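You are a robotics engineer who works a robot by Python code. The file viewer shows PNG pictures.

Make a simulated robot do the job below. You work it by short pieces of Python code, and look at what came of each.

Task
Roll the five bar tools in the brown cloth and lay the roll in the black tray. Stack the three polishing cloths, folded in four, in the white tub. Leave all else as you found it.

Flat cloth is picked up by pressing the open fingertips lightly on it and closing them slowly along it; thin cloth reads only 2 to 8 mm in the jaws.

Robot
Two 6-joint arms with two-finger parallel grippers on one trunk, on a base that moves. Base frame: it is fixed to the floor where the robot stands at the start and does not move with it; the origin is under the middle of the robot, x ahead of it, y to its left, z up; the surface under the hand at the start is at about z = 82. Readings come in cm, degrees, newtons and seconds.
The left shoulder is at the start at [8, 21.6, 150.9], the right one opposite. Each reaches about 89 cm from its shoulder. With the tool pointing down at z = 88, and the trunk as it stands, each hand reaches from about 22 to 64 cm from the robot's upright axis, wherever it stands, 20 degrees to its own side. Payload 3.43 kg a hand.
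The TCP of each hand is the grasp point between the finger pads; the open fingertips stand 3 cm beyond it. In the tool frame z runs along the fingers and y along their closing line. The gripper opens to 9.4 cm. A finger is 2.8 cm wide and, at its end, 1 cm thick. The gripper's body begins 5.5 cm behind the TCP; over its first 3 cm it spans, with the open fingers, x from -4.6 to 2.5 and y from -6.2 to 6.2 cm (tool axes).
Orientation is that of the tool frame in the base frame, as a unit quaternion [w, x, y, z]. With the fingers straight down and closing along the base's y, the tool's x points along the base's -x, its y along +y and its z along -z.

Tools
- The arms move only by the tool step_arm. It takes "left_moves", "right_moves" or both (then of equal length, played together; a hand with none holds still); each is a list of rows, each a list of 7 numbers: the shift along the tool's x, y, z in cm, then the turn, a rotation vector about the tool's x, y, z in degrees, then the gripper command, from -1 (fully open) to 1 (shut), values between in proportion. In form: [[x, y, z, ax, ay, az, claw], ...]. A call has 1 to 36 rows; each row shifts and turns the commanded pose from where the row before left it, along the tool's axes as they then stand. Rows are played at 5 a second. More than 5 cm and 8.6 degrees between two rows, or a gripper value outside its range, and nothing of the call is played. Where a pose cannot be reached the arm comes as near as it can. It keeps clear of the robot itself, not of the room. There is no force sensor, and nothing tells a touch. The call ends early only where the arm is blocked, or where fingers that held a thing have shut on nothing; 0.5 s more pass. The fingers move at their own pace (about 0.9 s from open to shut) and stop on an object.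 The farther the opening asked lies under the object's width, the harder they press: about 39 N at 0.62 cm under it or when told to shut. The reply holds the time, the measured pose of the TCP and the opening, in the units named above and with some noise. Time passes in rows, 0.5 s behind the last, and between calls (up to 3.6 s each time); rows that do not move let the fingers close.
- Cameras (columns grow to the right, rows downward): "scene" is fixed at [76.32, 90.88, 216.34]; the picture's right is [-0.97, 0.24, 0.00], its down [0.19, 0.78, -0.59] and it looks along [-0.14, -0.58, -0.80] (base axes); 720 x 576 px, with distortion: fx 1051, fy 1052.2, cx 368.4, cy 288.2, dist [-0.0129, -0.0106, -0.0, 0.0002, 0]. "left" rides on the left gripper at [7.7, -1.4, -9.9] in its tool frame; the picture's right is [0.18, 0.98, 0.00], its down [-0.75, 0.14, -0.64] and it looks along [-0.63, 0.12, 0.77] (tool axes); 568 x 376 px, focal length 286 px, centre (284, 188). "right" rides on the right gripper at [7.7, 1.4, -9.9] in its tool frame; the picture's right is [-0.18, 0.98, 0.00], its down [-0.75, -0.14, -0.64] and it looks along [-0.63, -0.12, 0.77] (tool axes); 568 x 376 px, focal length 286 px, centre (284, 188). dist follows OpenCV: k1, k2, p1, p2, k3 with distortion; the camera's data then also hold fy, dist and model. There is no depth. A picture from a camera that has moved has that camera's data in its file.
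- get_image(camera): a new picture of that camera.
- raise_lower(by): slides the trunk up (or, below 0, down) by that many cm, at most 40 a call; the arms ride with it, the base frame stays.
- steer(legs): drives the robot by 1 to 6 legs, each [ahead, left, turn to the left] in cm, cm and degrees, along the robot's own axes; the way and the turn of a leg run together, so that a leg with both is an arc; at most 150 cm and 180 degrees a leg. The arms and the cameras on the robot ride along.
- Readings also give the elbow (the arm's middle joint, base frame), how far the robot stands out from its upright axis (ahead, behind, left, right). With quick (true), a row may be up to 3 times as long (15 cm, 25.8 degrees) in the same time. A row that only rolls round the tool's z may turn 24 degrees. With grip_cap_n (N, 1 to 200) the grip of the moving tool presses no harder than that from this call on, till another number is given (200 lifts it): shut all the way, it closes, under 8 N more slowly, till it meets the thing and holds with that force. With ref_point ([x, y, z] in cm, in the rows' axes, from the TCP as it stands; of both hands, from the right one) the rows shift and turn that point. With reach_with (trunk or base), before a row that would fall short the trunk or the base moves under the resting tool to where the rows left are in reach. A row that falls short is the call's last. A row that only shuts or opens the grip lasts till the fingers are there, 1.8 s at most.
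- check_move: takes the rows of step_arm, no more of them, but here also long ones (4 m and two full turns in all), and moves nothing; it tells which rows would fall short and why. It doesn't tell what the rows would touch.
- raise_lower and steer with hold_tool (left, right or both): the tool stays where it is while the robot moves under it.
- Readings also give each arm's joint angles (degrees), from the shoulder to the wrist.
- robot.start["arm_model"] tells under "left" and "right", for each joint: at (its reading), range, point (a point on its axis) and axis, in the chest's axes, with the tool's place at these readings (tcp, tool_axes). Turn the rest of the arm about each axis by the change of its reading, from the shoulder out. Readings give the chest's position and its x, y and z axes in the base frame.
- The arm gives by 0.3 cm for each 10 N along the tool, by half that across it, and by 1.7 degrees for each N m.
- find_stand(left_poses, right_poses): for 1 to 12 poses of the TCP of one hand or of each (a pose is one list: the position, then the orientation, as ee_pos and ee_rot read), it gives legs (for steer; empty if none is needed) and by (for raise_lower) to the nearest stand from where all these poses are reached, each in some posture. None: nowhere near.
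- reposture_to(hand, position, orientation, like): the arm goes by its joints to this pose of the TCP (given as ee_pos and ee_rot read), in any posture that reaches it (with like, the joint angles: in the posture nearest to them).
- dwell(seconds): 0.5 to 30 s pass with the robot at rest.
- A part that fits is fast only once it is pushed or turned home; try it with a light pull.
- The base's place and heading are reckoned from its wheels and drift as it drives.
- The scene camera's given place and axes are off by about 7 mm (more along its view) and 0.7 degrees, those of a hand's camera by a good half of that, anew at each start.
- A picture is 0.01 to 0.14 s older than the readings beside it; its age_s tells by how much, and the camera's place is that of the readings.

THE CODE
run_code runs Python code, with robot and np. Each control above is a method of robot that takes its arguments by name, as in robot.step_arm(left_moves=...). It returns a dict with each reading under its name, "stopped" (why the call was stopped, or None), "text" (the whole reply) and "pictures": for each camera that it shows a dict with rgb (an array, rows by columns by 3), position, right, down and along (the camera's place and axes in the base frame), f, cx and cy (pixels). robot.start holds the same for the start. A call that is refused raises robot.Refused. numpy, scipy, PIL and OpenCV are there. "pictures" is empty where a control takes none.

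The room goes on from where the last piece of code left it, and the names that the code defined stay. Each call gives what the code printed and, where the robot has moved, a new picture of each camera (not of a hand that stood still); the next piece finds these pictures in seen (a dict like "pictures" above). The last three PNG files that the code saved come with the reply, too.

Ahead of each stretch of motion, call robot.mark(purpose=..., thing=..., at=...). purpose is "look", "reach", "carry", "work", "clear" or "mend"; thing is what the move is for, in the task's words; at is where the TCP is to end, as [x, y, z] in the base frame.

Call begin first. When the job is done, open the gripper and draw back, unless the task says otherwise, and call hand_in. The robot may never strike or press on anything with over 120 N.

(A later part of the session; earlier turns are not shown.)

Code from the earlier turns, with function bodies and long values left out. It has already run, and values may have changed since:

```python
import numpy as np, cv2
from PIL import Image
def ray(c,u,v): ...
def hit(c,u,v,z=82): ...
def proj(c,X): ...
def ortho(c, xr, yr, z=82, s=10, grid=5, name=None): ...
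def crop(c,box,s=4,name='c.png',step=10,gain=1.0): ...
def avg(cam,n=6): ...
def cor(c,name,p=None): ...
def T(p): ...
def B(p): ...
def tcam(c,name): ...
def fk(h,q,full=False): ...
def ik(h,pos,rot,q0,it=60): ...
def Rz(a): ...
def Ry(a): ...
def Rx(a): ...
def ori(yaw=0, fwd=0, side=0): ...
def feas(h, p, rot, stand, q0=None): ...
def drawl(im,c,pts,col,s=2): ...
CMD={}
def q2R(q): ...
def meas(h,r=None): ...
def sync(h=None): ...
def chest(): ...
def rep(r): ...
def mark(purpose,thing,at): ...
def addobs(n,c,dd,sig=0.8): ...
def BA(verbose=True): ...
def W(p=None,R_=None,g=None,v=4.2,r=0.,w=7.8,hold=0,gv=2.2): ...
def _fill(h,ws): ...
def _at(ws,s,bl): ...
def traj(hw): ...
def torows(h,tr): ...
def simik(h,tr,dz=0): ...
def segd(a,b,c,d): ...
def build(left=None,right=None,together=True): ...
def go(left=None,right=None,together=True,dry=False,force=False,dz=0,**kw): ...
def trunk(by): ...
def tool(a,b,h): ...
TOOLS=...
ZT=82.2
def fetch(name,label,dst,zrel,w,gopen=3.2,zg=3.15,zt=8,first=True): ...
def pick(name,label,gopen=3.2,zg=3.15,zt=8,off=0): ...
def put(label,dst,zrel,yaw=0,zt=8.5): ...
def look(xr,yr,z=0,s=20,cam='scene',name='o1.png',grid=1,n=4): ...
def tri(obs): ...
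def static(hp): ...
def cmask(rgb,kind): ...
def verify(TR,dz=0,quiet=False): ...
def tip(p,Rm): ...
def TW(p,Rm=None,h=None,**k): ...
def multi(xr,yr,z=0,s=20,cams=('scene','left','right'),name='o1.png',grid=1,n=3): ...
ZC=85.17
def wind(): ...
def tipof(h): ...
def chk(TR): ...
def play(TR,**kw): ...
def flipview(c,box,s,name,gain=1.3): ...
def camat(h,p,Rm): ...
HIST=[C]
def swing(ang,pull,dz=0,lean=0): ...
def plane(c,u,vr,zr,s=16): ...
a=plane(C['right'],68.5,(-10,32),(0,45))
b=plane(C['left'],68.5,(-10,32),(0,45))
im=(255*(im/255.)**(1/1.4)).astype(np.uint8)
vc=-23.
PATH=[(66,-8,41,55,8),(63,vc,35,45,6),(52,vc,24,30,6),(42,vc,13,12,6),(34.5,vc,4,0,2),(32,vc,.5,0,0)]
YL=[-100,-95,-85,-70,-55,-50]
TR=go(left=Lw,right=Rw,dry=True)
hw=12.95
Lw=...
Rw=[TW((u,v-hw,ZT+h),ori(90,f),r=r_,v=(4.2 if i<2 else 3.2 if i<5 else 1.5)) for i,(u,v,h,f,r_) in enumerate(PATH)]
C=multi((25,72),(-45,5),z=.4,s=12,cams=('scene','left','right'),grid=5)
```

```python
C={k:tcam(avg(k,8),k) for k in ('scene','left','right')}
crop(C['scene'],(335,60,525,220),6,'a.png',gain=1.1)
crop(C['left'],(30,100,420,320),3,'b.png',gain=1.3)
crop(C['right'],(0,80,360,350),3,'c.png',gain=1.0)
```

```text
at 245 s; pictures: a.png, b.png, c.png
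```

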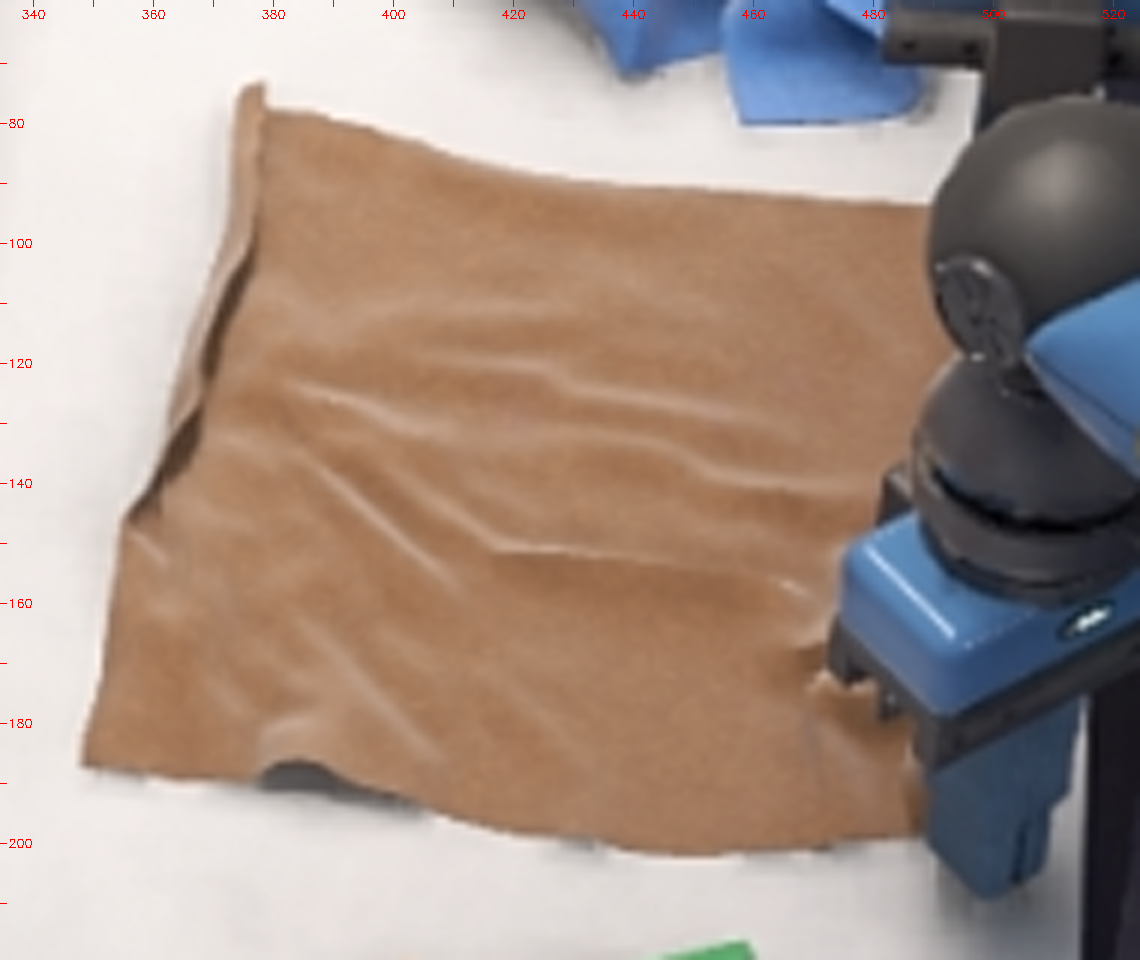

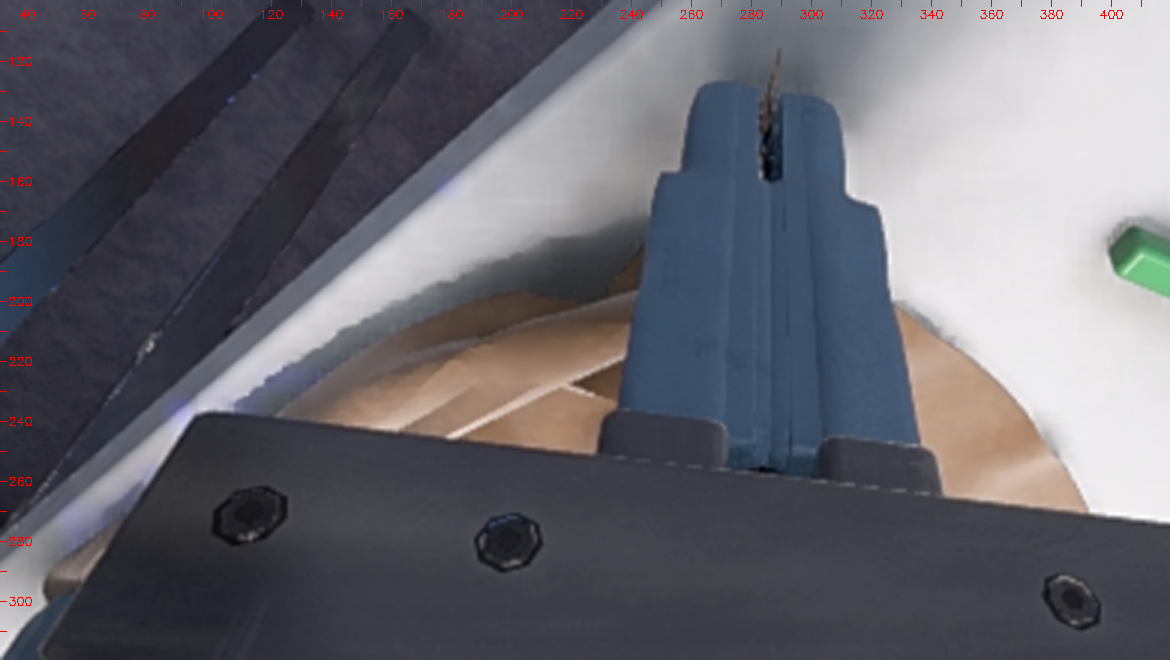

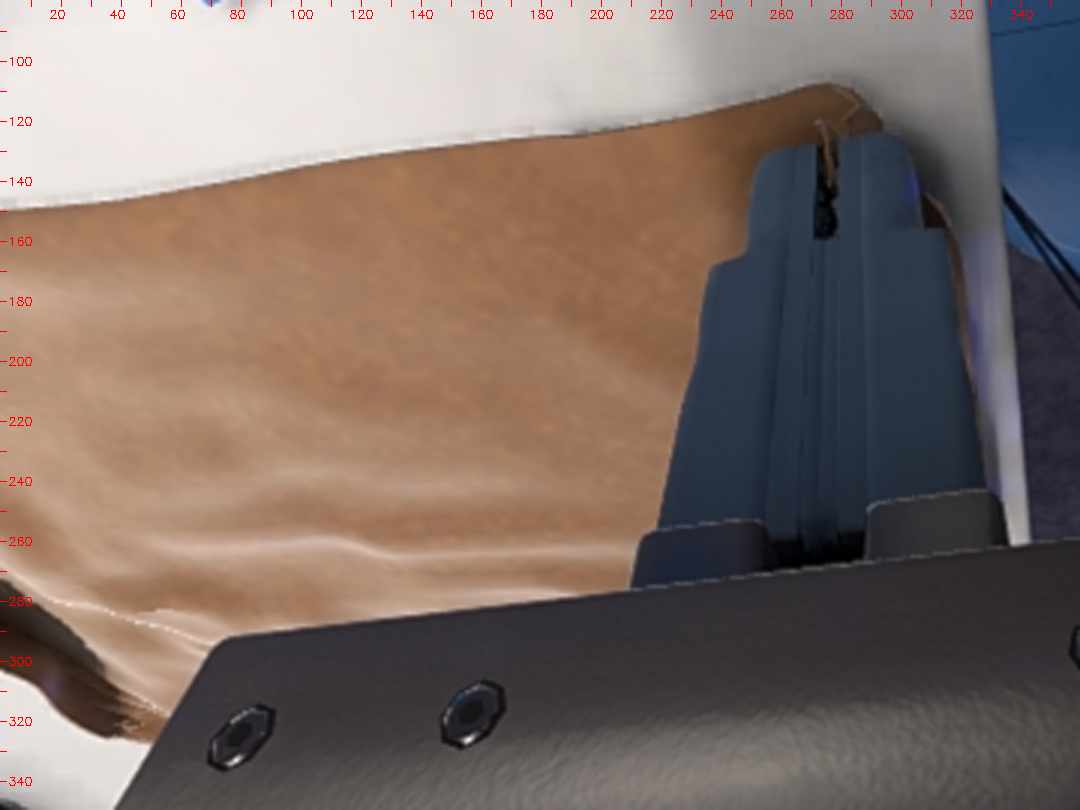

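```python
S0=tcam(robot.start['pictures']['scene'],'scene')
a=ortho(S0,(25,72),(-45,45),z=ZT+.2,s=12,grid=5); b=ortho(C['scene'],(25,72),(-45,45),z=ZT+.2,s=12,grid=5)
Image.fromarray(np.concatenate([a,b],0)).save('a.png')
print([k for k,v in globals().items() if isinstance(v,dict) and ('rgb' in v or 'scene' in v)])
```

```text
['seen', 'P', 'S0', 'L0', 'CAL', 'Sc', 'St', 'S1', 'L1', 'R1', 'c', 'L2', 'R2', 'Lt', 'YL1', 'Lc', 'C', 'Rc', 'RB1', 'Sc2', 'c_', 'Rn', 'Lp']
at 245 s; pictures: a.png
```

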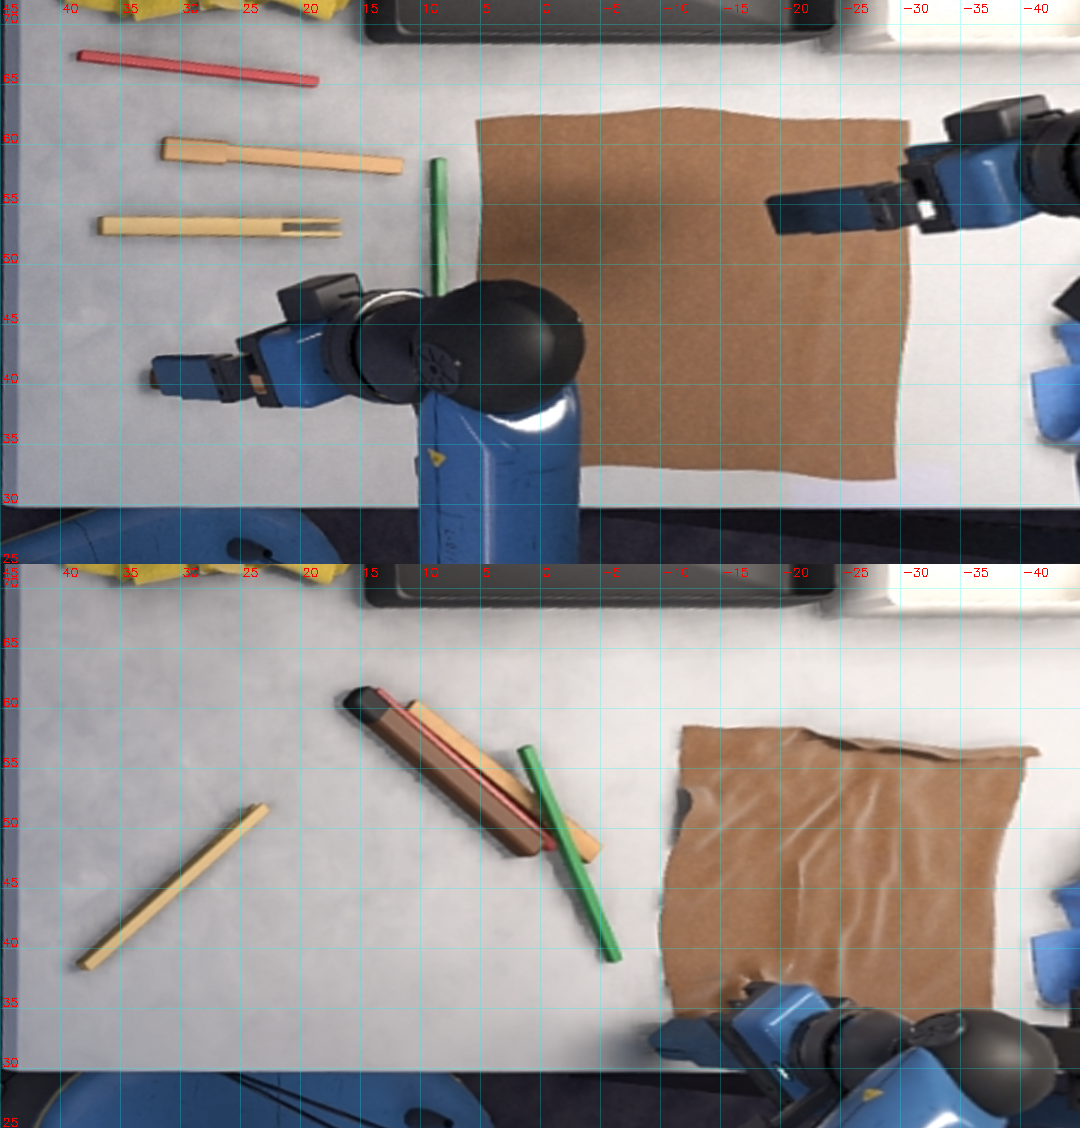

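```python
mark('clear','brown cloth',(36,-23,ZT+8))
go(left=[W(g=2.8,gv=9,hold=1)],right=[W(g=2.8,gv=9,hold=1)])
mark('reach','brown cloth',(47.5,-13.7,ZC))
go(left=[W((32,-10,ZC+5),r=2.5,v=3),W((47.3,-13.7,ZC+4.5),ori(-90),g=5,r=2.5),W((47.3,-13.7,ZC+.7),v=2),W((47.3,-13.7,ZC+.0),v=.7)],
   right=[W((32,-36,ZC+5),r=2.5,v=3),W((47.5,-34.8,ZC+4.5),ori(90),g=5,r=2.5),W((47.5,-34.8,ZC+.7),v=2),W((47.5,-34.8,ZC-.08),v=.7)])
mark('work','brown cloth',(47.5,-11.4,ZC))
go(left=[W((47.3,-11.4,ZC+0),v=.6)],right=[W((47.5,-36.1,ZC-.08),v=.6)])
C=multi((25,72),(-45,5),z=.4,s=12,cams=('scene','left','right'),grid=5); HIST.append(C)
```

```text
t=245.6 stopped=None chest=143.8
 left [32.13 -9.88 85.76] z[ 0. -0. -1.] gap 2.81 err [0.13 0.17 0.06] 0.2deg q[-40, -15, 0, 109, 0, -94, -10]
 right [ 31.92 -35.96  85.58] z[-0.  0. -1.] gap 2.81 err [-0.08 -0.01 -0.12] 0.4deg q[-1, -25, 0, 116, 0, -91, -89]
t=248.2 stopped=None chest=143.8
 left [ 47.36 -13.53  85.27] z[-0.  0. -1.] gap 5.02 err [0.06 0.17 0.1 ] 0.3deg q[-30, 8, 0, 83, 0, -92, -60]
 right [ 47.4  -34.81  85.11] z[ 0.  0. -1.] gap 4.99 err [-0.1  -0.01  0.02] 0.1deg q[-2, 0, 0, 93, 0, -93, -88]
t=249.5 stopped=None chest=143.8
 left [ 47.45 -11.23  85.24] z[ 0.  0. -1.] gap 5.02 err [0.15 0.17 0.07] 0.1deg q[-27, 7, 0, 85, 0, -92, -63]
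 right [ 47.43 -36.02  85.11] z[-0.  0. -1.] gap 4.99 err [-0.07  0.08  0.02] 0.2deg q[0, 0, 0, 93, 0, -93, -90]
at 250 s; pictures: scene, right, left, o1.png
```

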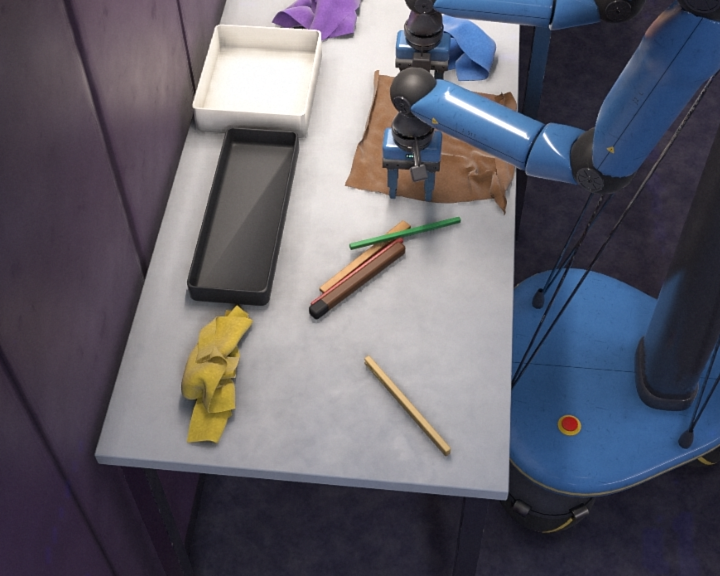

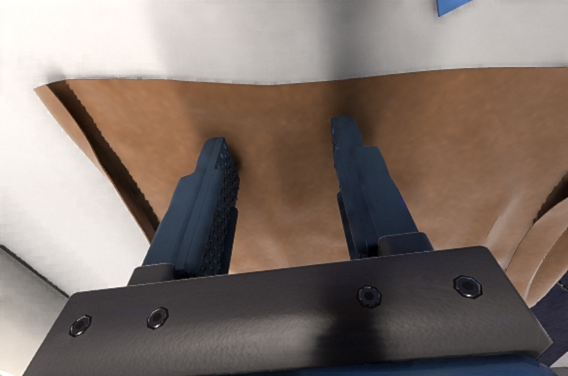

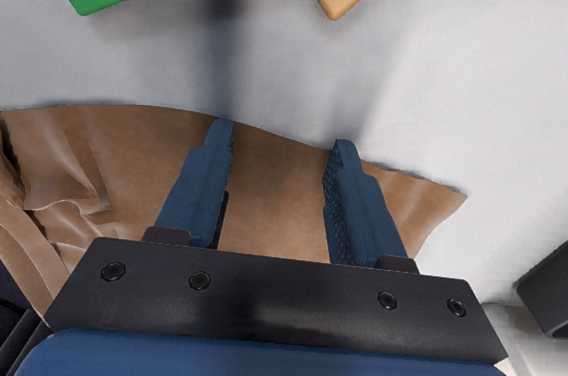

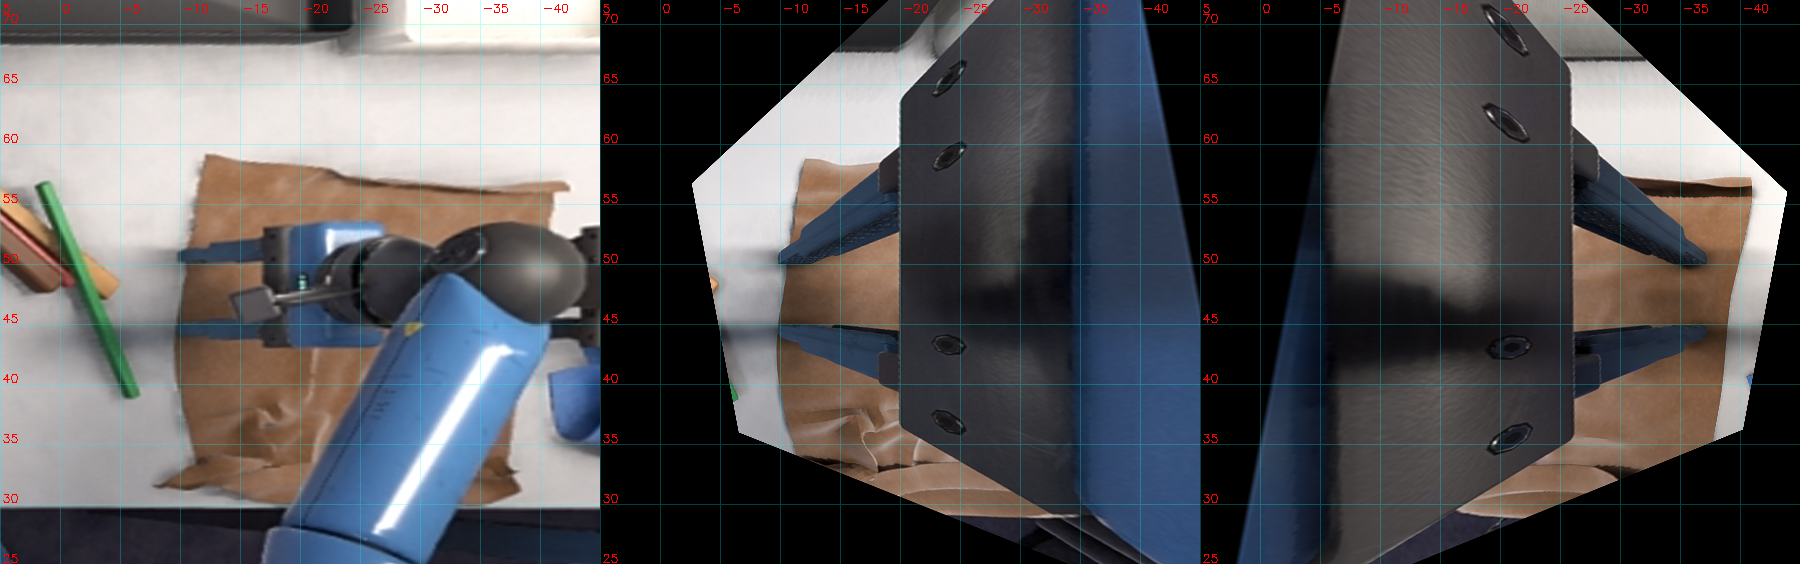

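```python
crop(C['scene'],(300,205,470,330),7,'a.png',gain=1.1)
crop(C['scene'],(350,345,460,465),7,'b.png',gain=1.1)
```

```text
at 250 s; pictures: a.png, b.png
```

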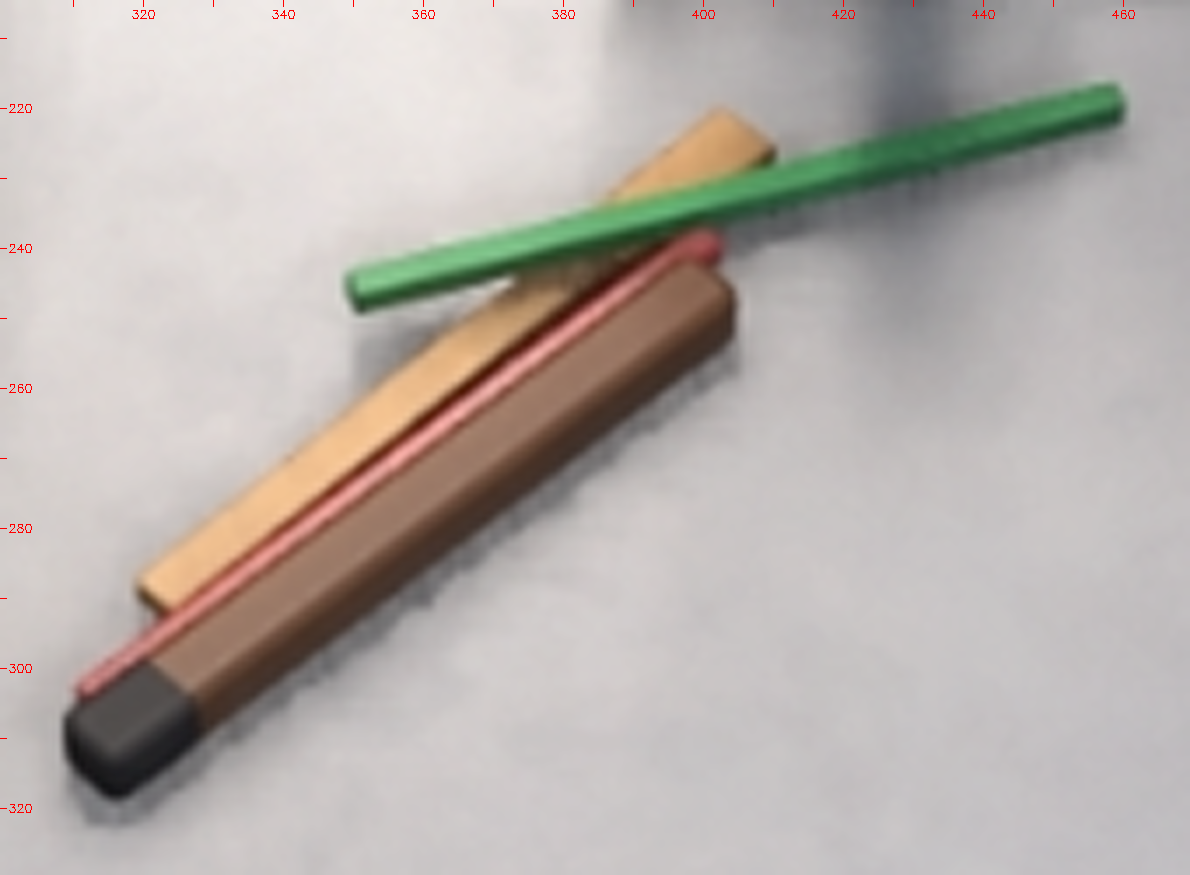

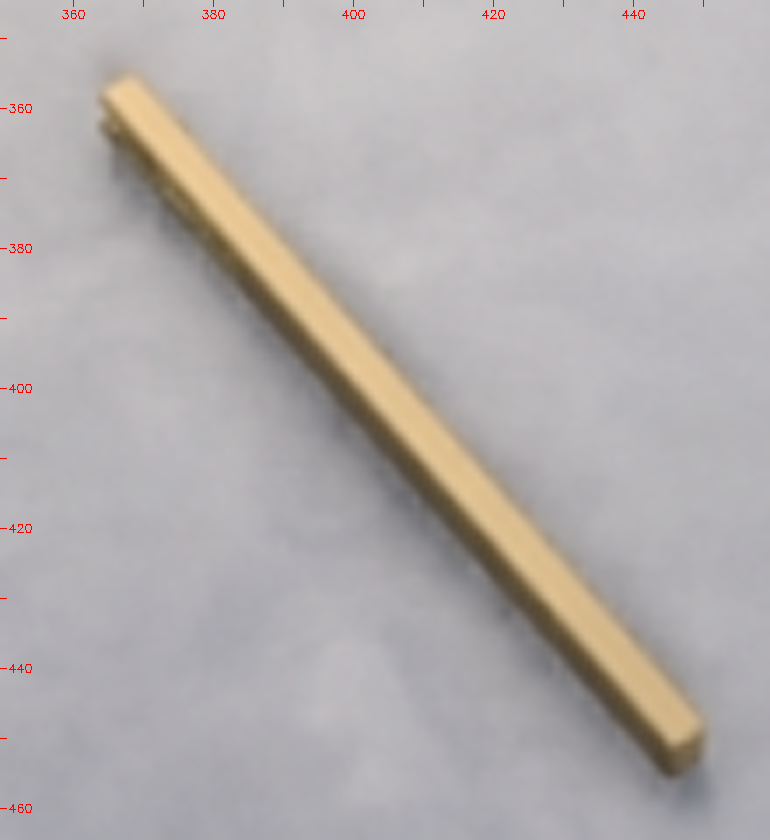

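```python
St=C['scene']
TOOLS['green']=tool((459.5,218.3),(349.5,244.3),1.3)
gn=hit(St,459.5,218.3,ZT+.8); gf=hit(St,349.5,244.3,ZT+2.0); print('green',gn,gf,np.linalg.norm(gn-gf))
print('paddle',hit(St,406.5,223,ZT+.8),hit(St,321.5,290.5,ZT+.8),tool((406.5,223),(321.5,290.5),.8))
print('muddler',hit(St,401,244,ZT+1.9),hit(St,312.5,308.5,ZT+1.9),tool((401,244),(312.5,308.5),1.9))
print('red',hit(St,401.5,238.5,ZT+.8),hit(St,311,304,ZT+.8))
print('fork',hit(St,448,449.5,ZT+1.5),hit(St,366,356.5,ZT+1.5),tool((448,449.5),(366,356.5),1.5))
Lc=C['left']
print(hit(Lc,82,12,ZT+.4),hit(Lc,333,17,ZT+.4))
```

```text
green [38.96 -5.86 83.  ] [56.61  2.38 84.2 ] 19.51695476665599
paddle [47.75 -4.05 83.  ] [60.15 11.31 83.  ] (array([53.95,  3.63, 83.  ]), np.float64(51.089333877210294), np.float64(19.739944349463578))
muddler [48.23  1.5  84.1 ] [60.94 15.76 84.1 ] (array([54.58,  8.63, 84.1 ]), np.float64(48.296632735886824), np.float64(19.105667177913084))
red [48.31 -0.6  83.  ] [61.46 14.11 83.  ]
fork [38.48 38.42 83.7 ] [51.71 23.7  83.7 ] (array([45.09, 31.06, 83.7 ]), np.float64(-48.03968378014461), np.float64(19.796709952877237))
[38.92 -6.38 82.6 ] [48.36 -4.76 82.6 ]
at 250 s; pictures: none, as the robot has not moved
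```

```python
ax=np.array([np.cos(np.radians(48.3)),np.sin(np.radians(48.3)),0]); nn=np.array([ax[1],-ax[0],0])
SP=lambda s,n,z: s*ax+n*nn+np.array([0,0,z])
ga=np.degrees(np.arctan2(*(gf-gn)[1::-1])); gp=gn+5*(gf-gn)/np.linalg.norm(gf-gn); print(ga,gp)
pl=CMD['left'][0]; pr=CMD['right'][0]
mark('reach','green bar tool',(gp[0],gp[1],ZC+.2))
Lw=[W((pl[0],pl[1],ZC+6),r=3,v=3),W(SP(55.2,35.7,ZC+5.5),ori(-131.7),g=0,r=2.5),W(SP(55.2,35.7,ZC+.25),v=2)]
Rw=[W((pr[0],pr[1],ZC+5),r=3,v=3),W((gp[0]+.08,gp[1],ZC+4.5),ori(ga),g=2.6,r=2.5),W((gp[0]+.08,gp[1],ZC+.2),v=2)]
TR=go(left=Lw,right=Rw,dry=True)
play(TR)
C=multi((35,68),(-12,22),z=.8,s=16,cams=('scene','left','right'),grid=1); HIST.append(C)
```

```text
25.018007452851304 [43.48 -3.75 83.31]
left rows 14 ik miss 0.00cm 0.0deg @10 max dq 10 j6 min -103 j4 min 50 elbow zmin 108 body low 8.7 qend [12, 31, 0, 50, 0, -81, -143]
right rows 14 ik miss 0.01cm 0.0deg @13 max dq 13 j6 min -102 j4 min 73 elbow zmin 108 body low 8.7 qend [-46, 16, 0, 73, 0, -89, 21]
arm-arm clearance 7.6 @11
t=253.0 stopped=None chest=143.8
 left [63.43 17.62 85.47] z[ 0. -0. -1.] gap 0.00 err [0.05 0.16 0.05] 0.1deg q[12, 31, 0, 51, 0, -81, -144]
 right [43.47 -3.74 85.32] z[ 0.    0.01 -1.  ] gap 2.60 err [-0.09  0.01 -0.05] 0.3deg q[-46, 16, 0, 73, 0, -89, 21]
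at 253 s; pictures: scene, right, left, o1.png
```

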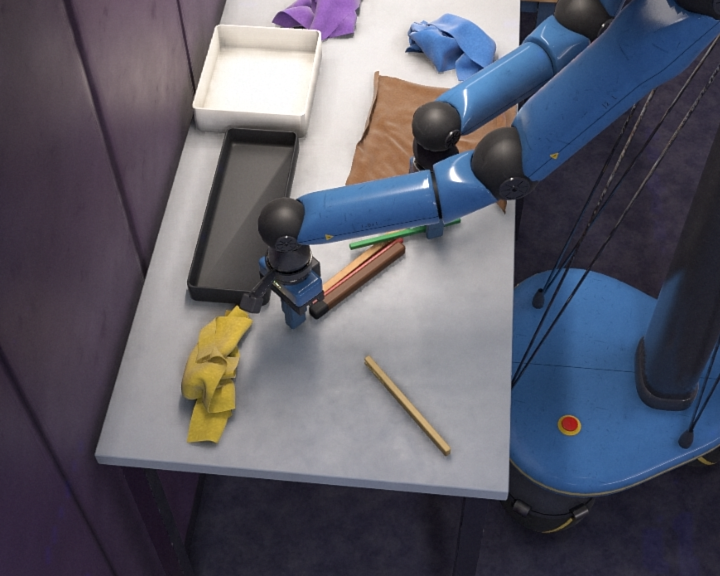

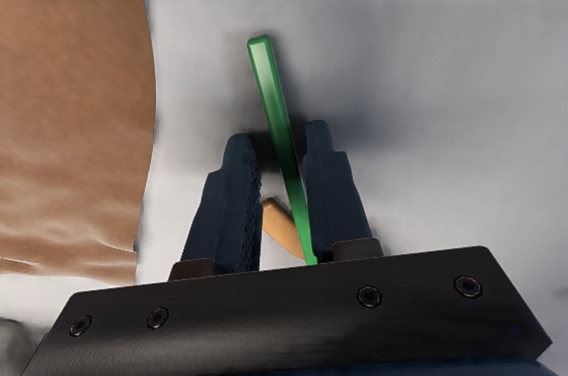

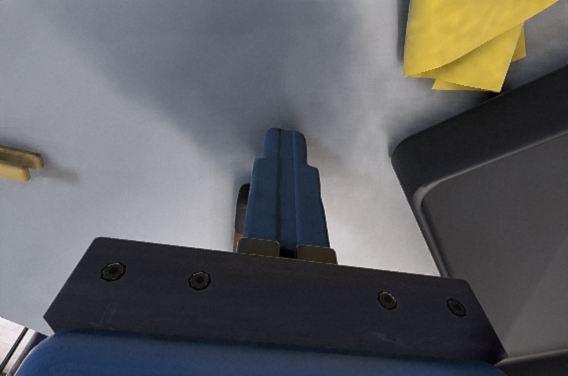

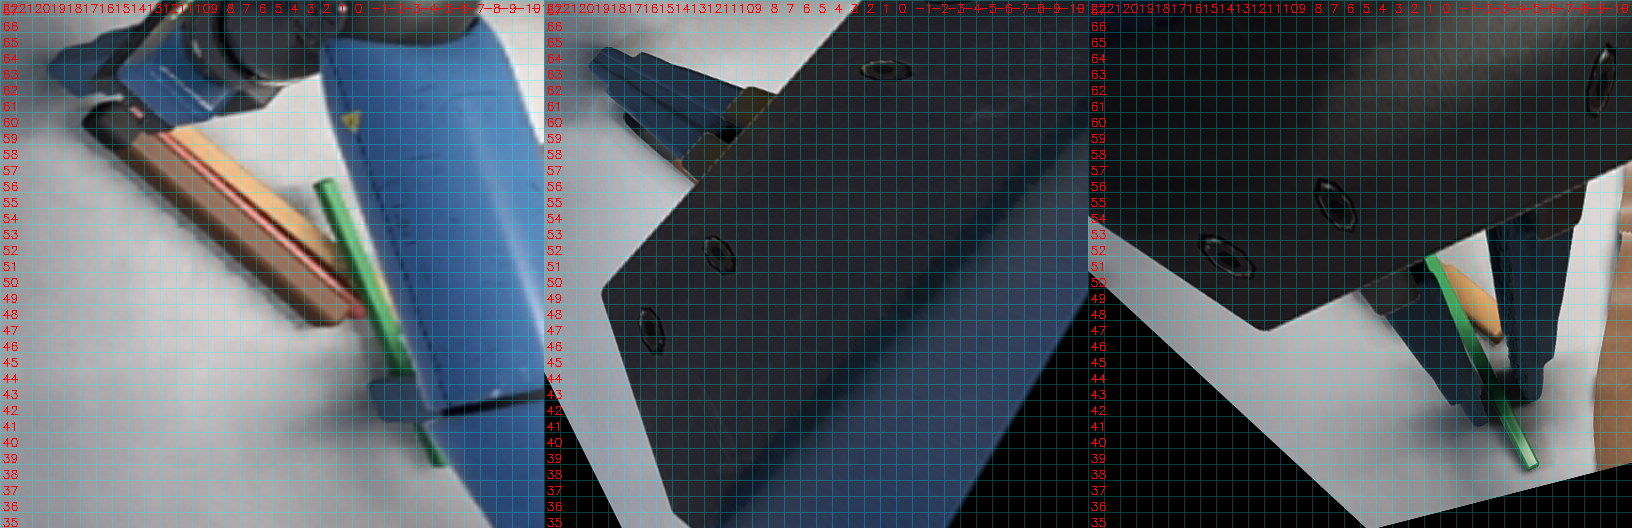

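```python
r=go(right=[W(g=0,gv=9,hold=1)]); print(r['right_finger_gap'])
pr=CMD['right'][0]
mark('carry','green bar tool',(51.2,-29.5,ZC+.5))
Rw=[W((pr[0],pr[1],ZC+5.5),r=2.5,v=3),W((51.3,-29.5,ZC+5),ori(90),r=2.5),W((51.3,-29.5,ZC+.45),v=2)]
Lw=[W(hold=2),W(SP(49.95,35.7,ZC+.25),v=1.3),W(SP(50.4,35.7,ZC+4.2),v=2.5,r=1.5),W(SP(38.7,36.2,ZC+4.2),g=6.8,r=0)]
TR=go(left=Lw,right=Rw,together=False,dry=True)
play(TR)
C=multi((35,68),(-12,22),z=.8,s=16,cams=('scene','left'),grid=5); HIST.append(C)
```

```text
t=253.9 stopped=None chest=143.8
 left [63.44 17.61 85.45] z[ 0. -0. -1.] gap 0.00 err [0.07 0.14 0.03] 0.1deg q[12, 31, 0, 50, 0, -81, -144]
 right [43.48 -3.76 85.29] z[ 0.    0.01 -1.  ] gap 0.78 err [-0.08 -0.   -0.08] 0.3deg q[-46, 16, 0, 73, 0, -89, 21]
0.78
left rows 13 ik miss 0.01cm 0.0deg @2 max dq 6 j6 min -99 j4 min 51 elbow zmin 108 body low 8.7 qend [-3, 8, 0, 91, 0, -99, -129]
right rows 13 ik miss 0.02cm 0.0deg @12 max dq 12 j6 min -101 j4 min 76 elbow zmin 108 body low 8.9 qend [-10, 7, 0, 86, 0, -93, -80]
arm-arm clearance 7.7 @0
t=257.0 stopped=None chest=143.8
 left [52.81  4.98 89.43] z[ 0. -0. -1.] gap 6.81 err [0.04 0.17 0.06] 0.1deg q[-2, 8, 0, 91, 0, -99, -129]
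 right [ 51.26 -29.57  85.45] z[ 0. -0. -1.] gap 0.78 err [-0.04 -0.07 -0.17] 0.2deg q[-10, 7, 0, 86, 0, -92, -80]
at 257 s; pictures: scene, right, left, o1.png
```

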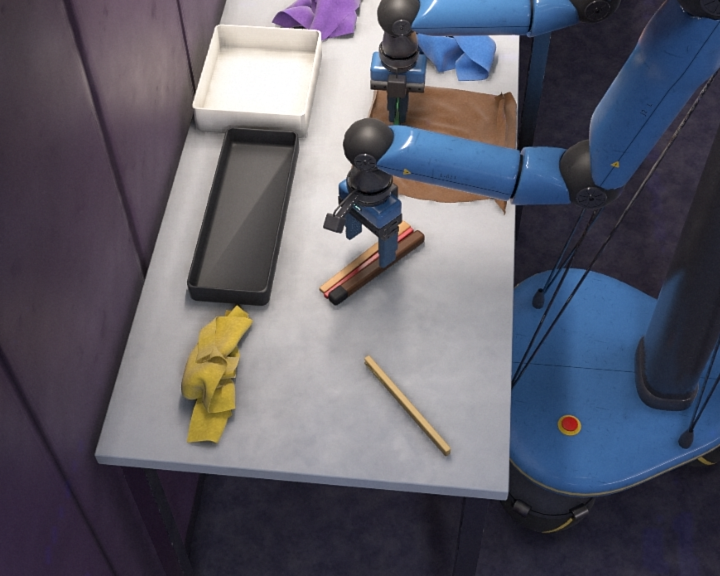

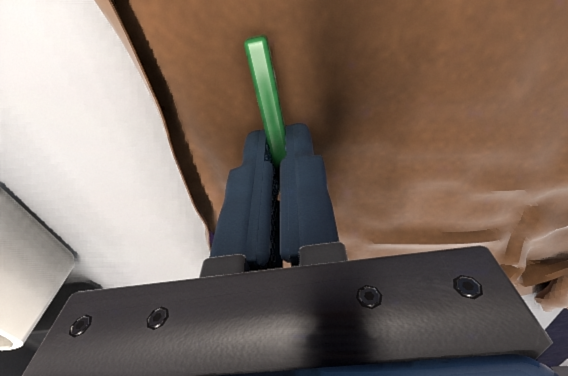

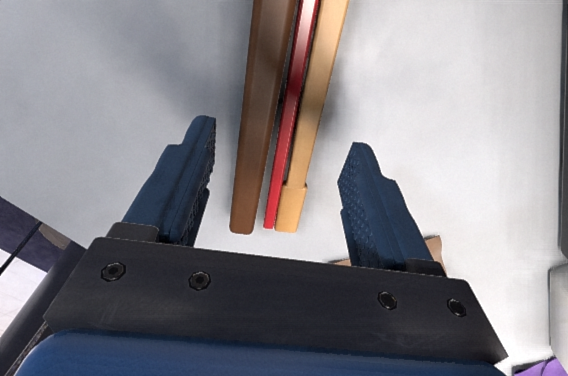

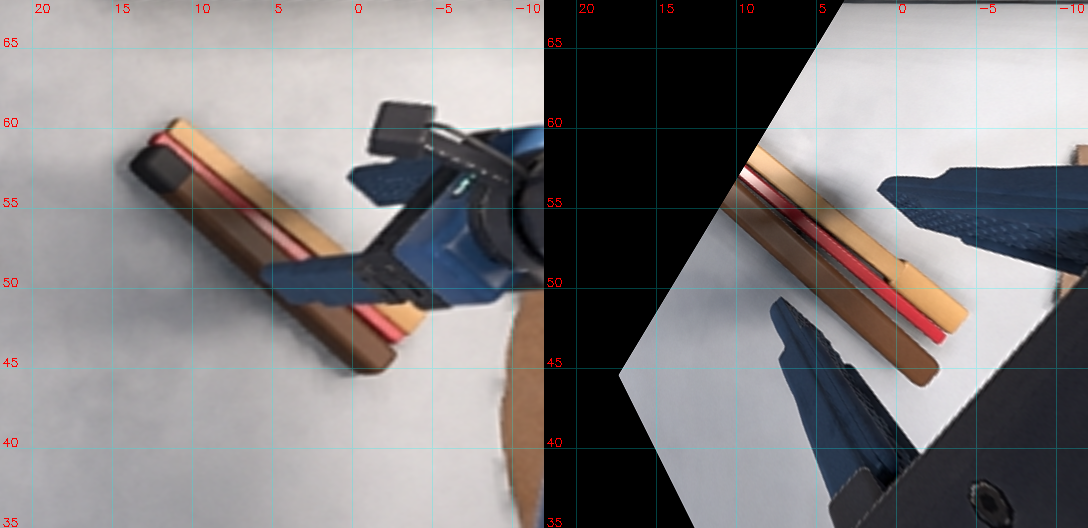

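```python
go(right=[W(g=1.8,gv=9,hold=1)])
pr=CMD['right'][0]
mark('reach','three bar tools',SP(38.6,36.25,ZC+.1))
go(left=[W(SP(38.55,36.25,ZC+.08),ori(-130.7),v=1.8)],right=[W((pr[0],pr[1],ZC+5),r=2.5,v=3),W((54.5,-41.5,ZC+7),g=3)],together=False)
r=go(left=[W(g=0,gv=9,hold=2)],grip_cap_n=18)
```

```text
t=257.9 stopped=None chest=143.8
 left [52.86  5.03 89.41] z[ 0. -0. -1.] gap 6.81 err [0.09 0.22 0.04] 0.3deg q[-2, 8, 0, 91, 0, -99, -129]
 right [ 51.2  -29.56  85.48] z[ 0. -0. -1.] gap 1.77 err [-0.1  -0.06 -0.14] 0.2deg q[-10, 7, 0, 86, 0, -92, -80]
t=259.9 stopped=None chest=143.8
 left [52.84  4.83 85.31] z[-0. -0. -1.] gap 6.81 err [0.13 0.17 0.06] 0.2deg q[-2, 8, 0, 83, 0, -92, -128]
 right [ 54.36 -41.58  91.99] z[ 0.  0. -1.] gap 3.07 err [-0.14 -0.08 -0.18] 0.4deg q[7, 12, 0, 91, 0, -103, -97]
t=265.5 stopped=None chest=143.8
 left [52.82  4.82 85.25] z[ 0. -0. -1.] gap 4.42 err [0.11 0.16 0.  ] 0.2deg q[-3, 8, 0, 84, 0, -92, -128]
 right [ 54.37 -41.56  91.98] z[ 0.  0. -1.] gap 3.07 err [-0.13 -0.06 -0.19] 0.4deg q[7, 12, 0, 91, 0, -103, -97]
at 266 s; pictures: scene, right, left
```

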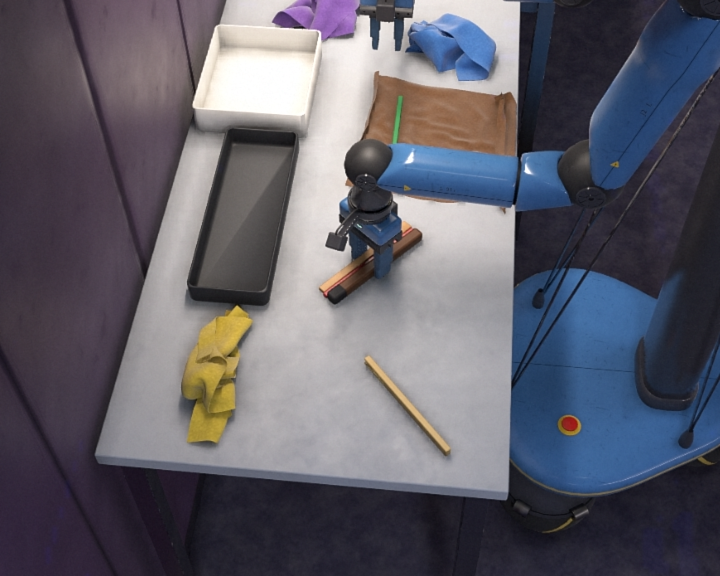

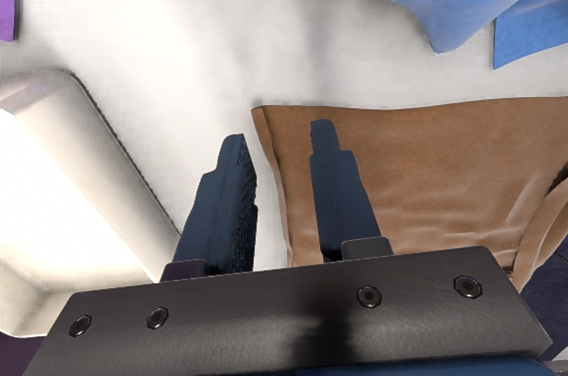

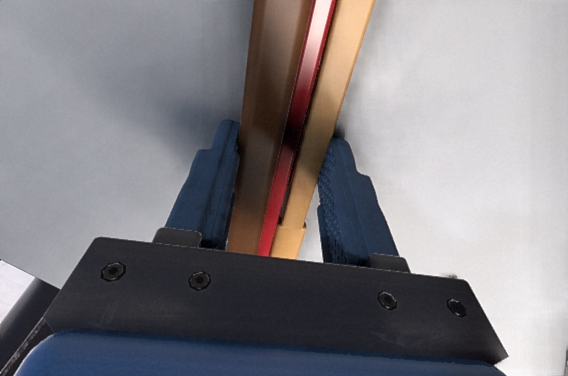

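```python
pl=CMD['left'][0]
mark('carry','three bar tools',(46.7,-24.7,ZC+.4))
r=go(left=[W((pl[0],pl[1],ZC+3.8),r=2,v=2),W((46.65,-24.8,ZC+3.6),ori(-90),r=2,v=3.6),W((46.65,-24.8,ZC+.35),v=1.5)])
C=multi((35,62),(-42,-6),z=.8,s=16,cams=('scene','left'),grid=5); HIST.append(C)
```

```text
t=269.8 stopped=None chest=143.8
 left [ 46.66 -24.67  85.55] z[ 0. -0. -1.] gap 4.42 err [0.01 0.13 0.03] 0.4deg q[-42, 18, 0, 70, 0, -88, -48]
 right [ 54.37 -41.56  91.98] z[ 0.  0. -1.] gap 3.07 err [-0.13 -0.06 -0.19] 0.4deg q[7, 12, 0, 91, 0, -103, -97]
at 272 s; pictures: scene, left, o1.png
```

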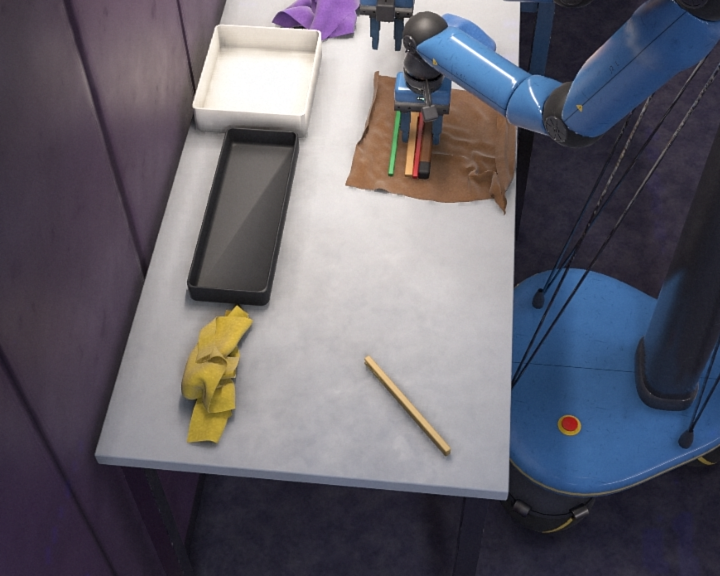

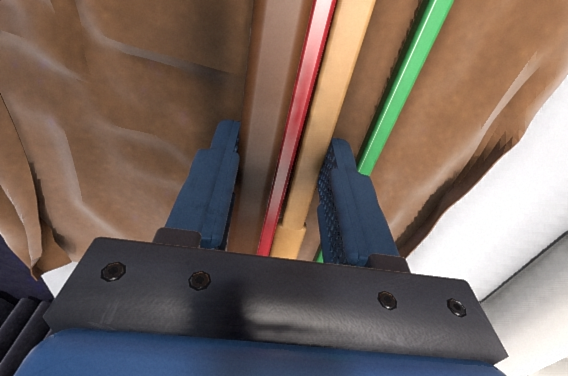

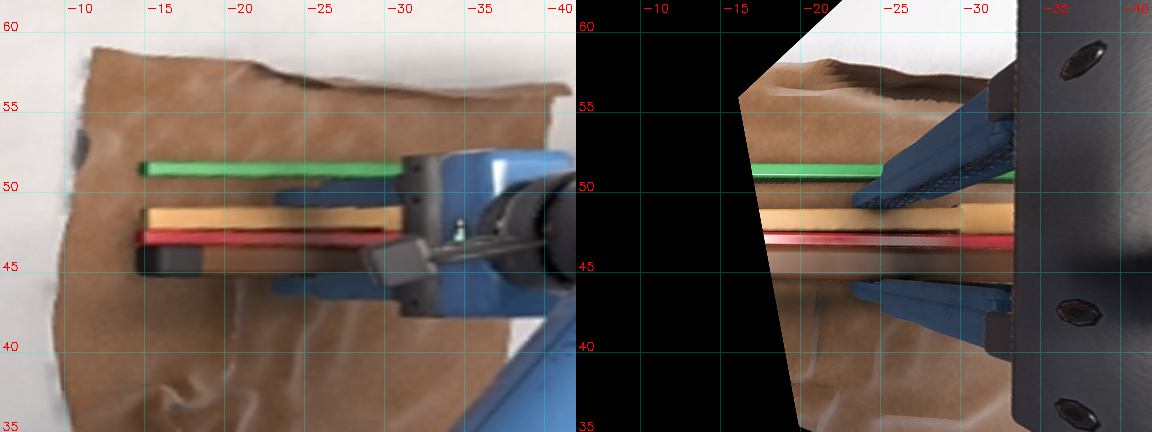

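```python
pl=CMD['left'][0]
mark('clear','three bar tools',(pl[0],pl[1],ZC+5))
go(left=[W(g=5.25,gv=9,hold=1)],grip_cap_n=200)
fp=np.array([45.09-.08,31.06-.12,0])
mark('reach','fork (bar tool)',(fp[0],fp[1],ZC+.12))
go(left=[W((pl[0],pl[1],ZC+6),r=3,v=3),W((fp[0],fp[1],ZC+5),ori(-48),g=2.8,r=2.5,v=4.6),W((fp[0],fp[1],ZC+.12),v=2)])
r=go(left=[W(g=0,gv=9,hold=1)])
```

```text
t=273.0 stopped=None chest=143.8
 left [ 46.68 -24.69  85.63] z[ 0. -0. -1.] gap 5.23 err [0.03 0.11 0.11] 0.4deg q[-42, 19, 0, 70, 0, -88, -48]
 right [ 54.37 -41.57  91.98] z[ 0.  0. -1.] gap 3.07 err [-0.13 -0.07 -0.19] 0.4deg q[7, 12, 0, 91, 0, -103, -97]
t=277.6 stopped=None chest=143.8
 left [45.08 31.05 85.28] z[ 0. -0. -1.] gap 2.81 err [ 0.07  0.11 -0.01] 0.2deg q[36, 8, 0, 83, 0, -92, -84]
 right [ 54.37 -41.55  91.98] z[ 0.  0. -1.] gap 3.07 err [-0.13 -0.05 -0.19] 0.4deg q[7, 12, 0, 91, 0, -103, -97]
t=278.5 stopped=None chest=143.8
 left [45.1  31.05 85.32] z[ 0. -0. -1.] gap 0.88 err [0.09 0.11 0.03] 0.2deg q[36, 9, 0, 83, 0, -92, -84]
 right [ 54.37 -41.56  91.99] z[ 0.  0. -1.] gap 3.07 err [-0.13 -0.06 -0.18] 0.4deg q[7, 12, 0, 91, 0, -103, -97]
at 279 s; pictures: scene, left
```

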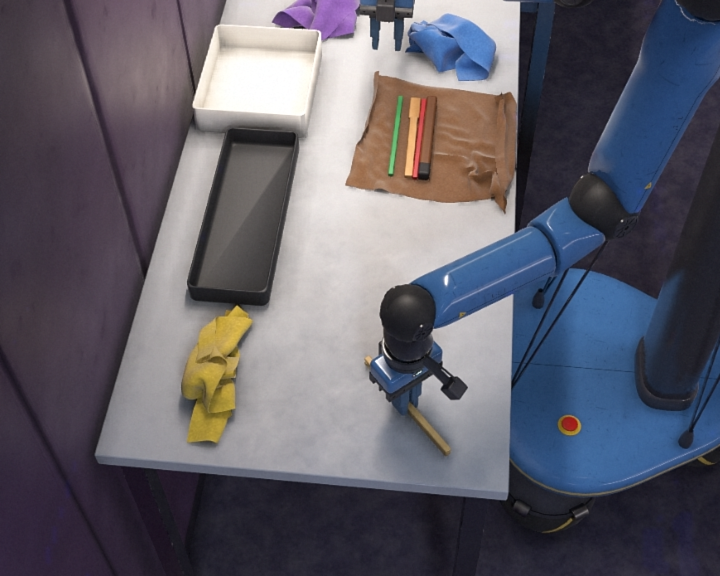

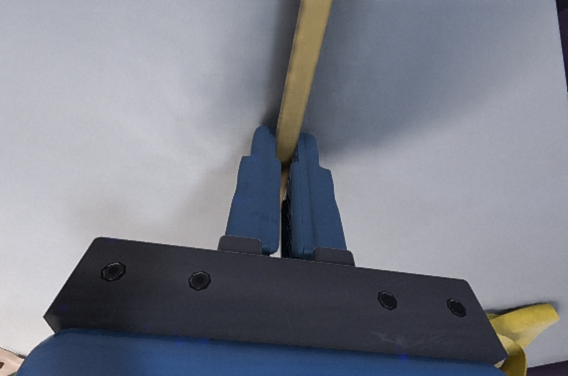

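```python
C={k:tcam(avg(k,8),k) for k in ('scene','right')}; HIST.append(C); St=C['scene']
ortho(St,(27,63),(-45,-5),z=ZT+.6,s=26,grid=1,name='a.png')
crop(St,(335,60,525,220),6,'b.png',gain=1.1)
crop(C['right'],(220,60,568,320),3,'c.png',gain=1.0)
```

```text
at 279 s; pictures: a.png, b.png, c.png
```

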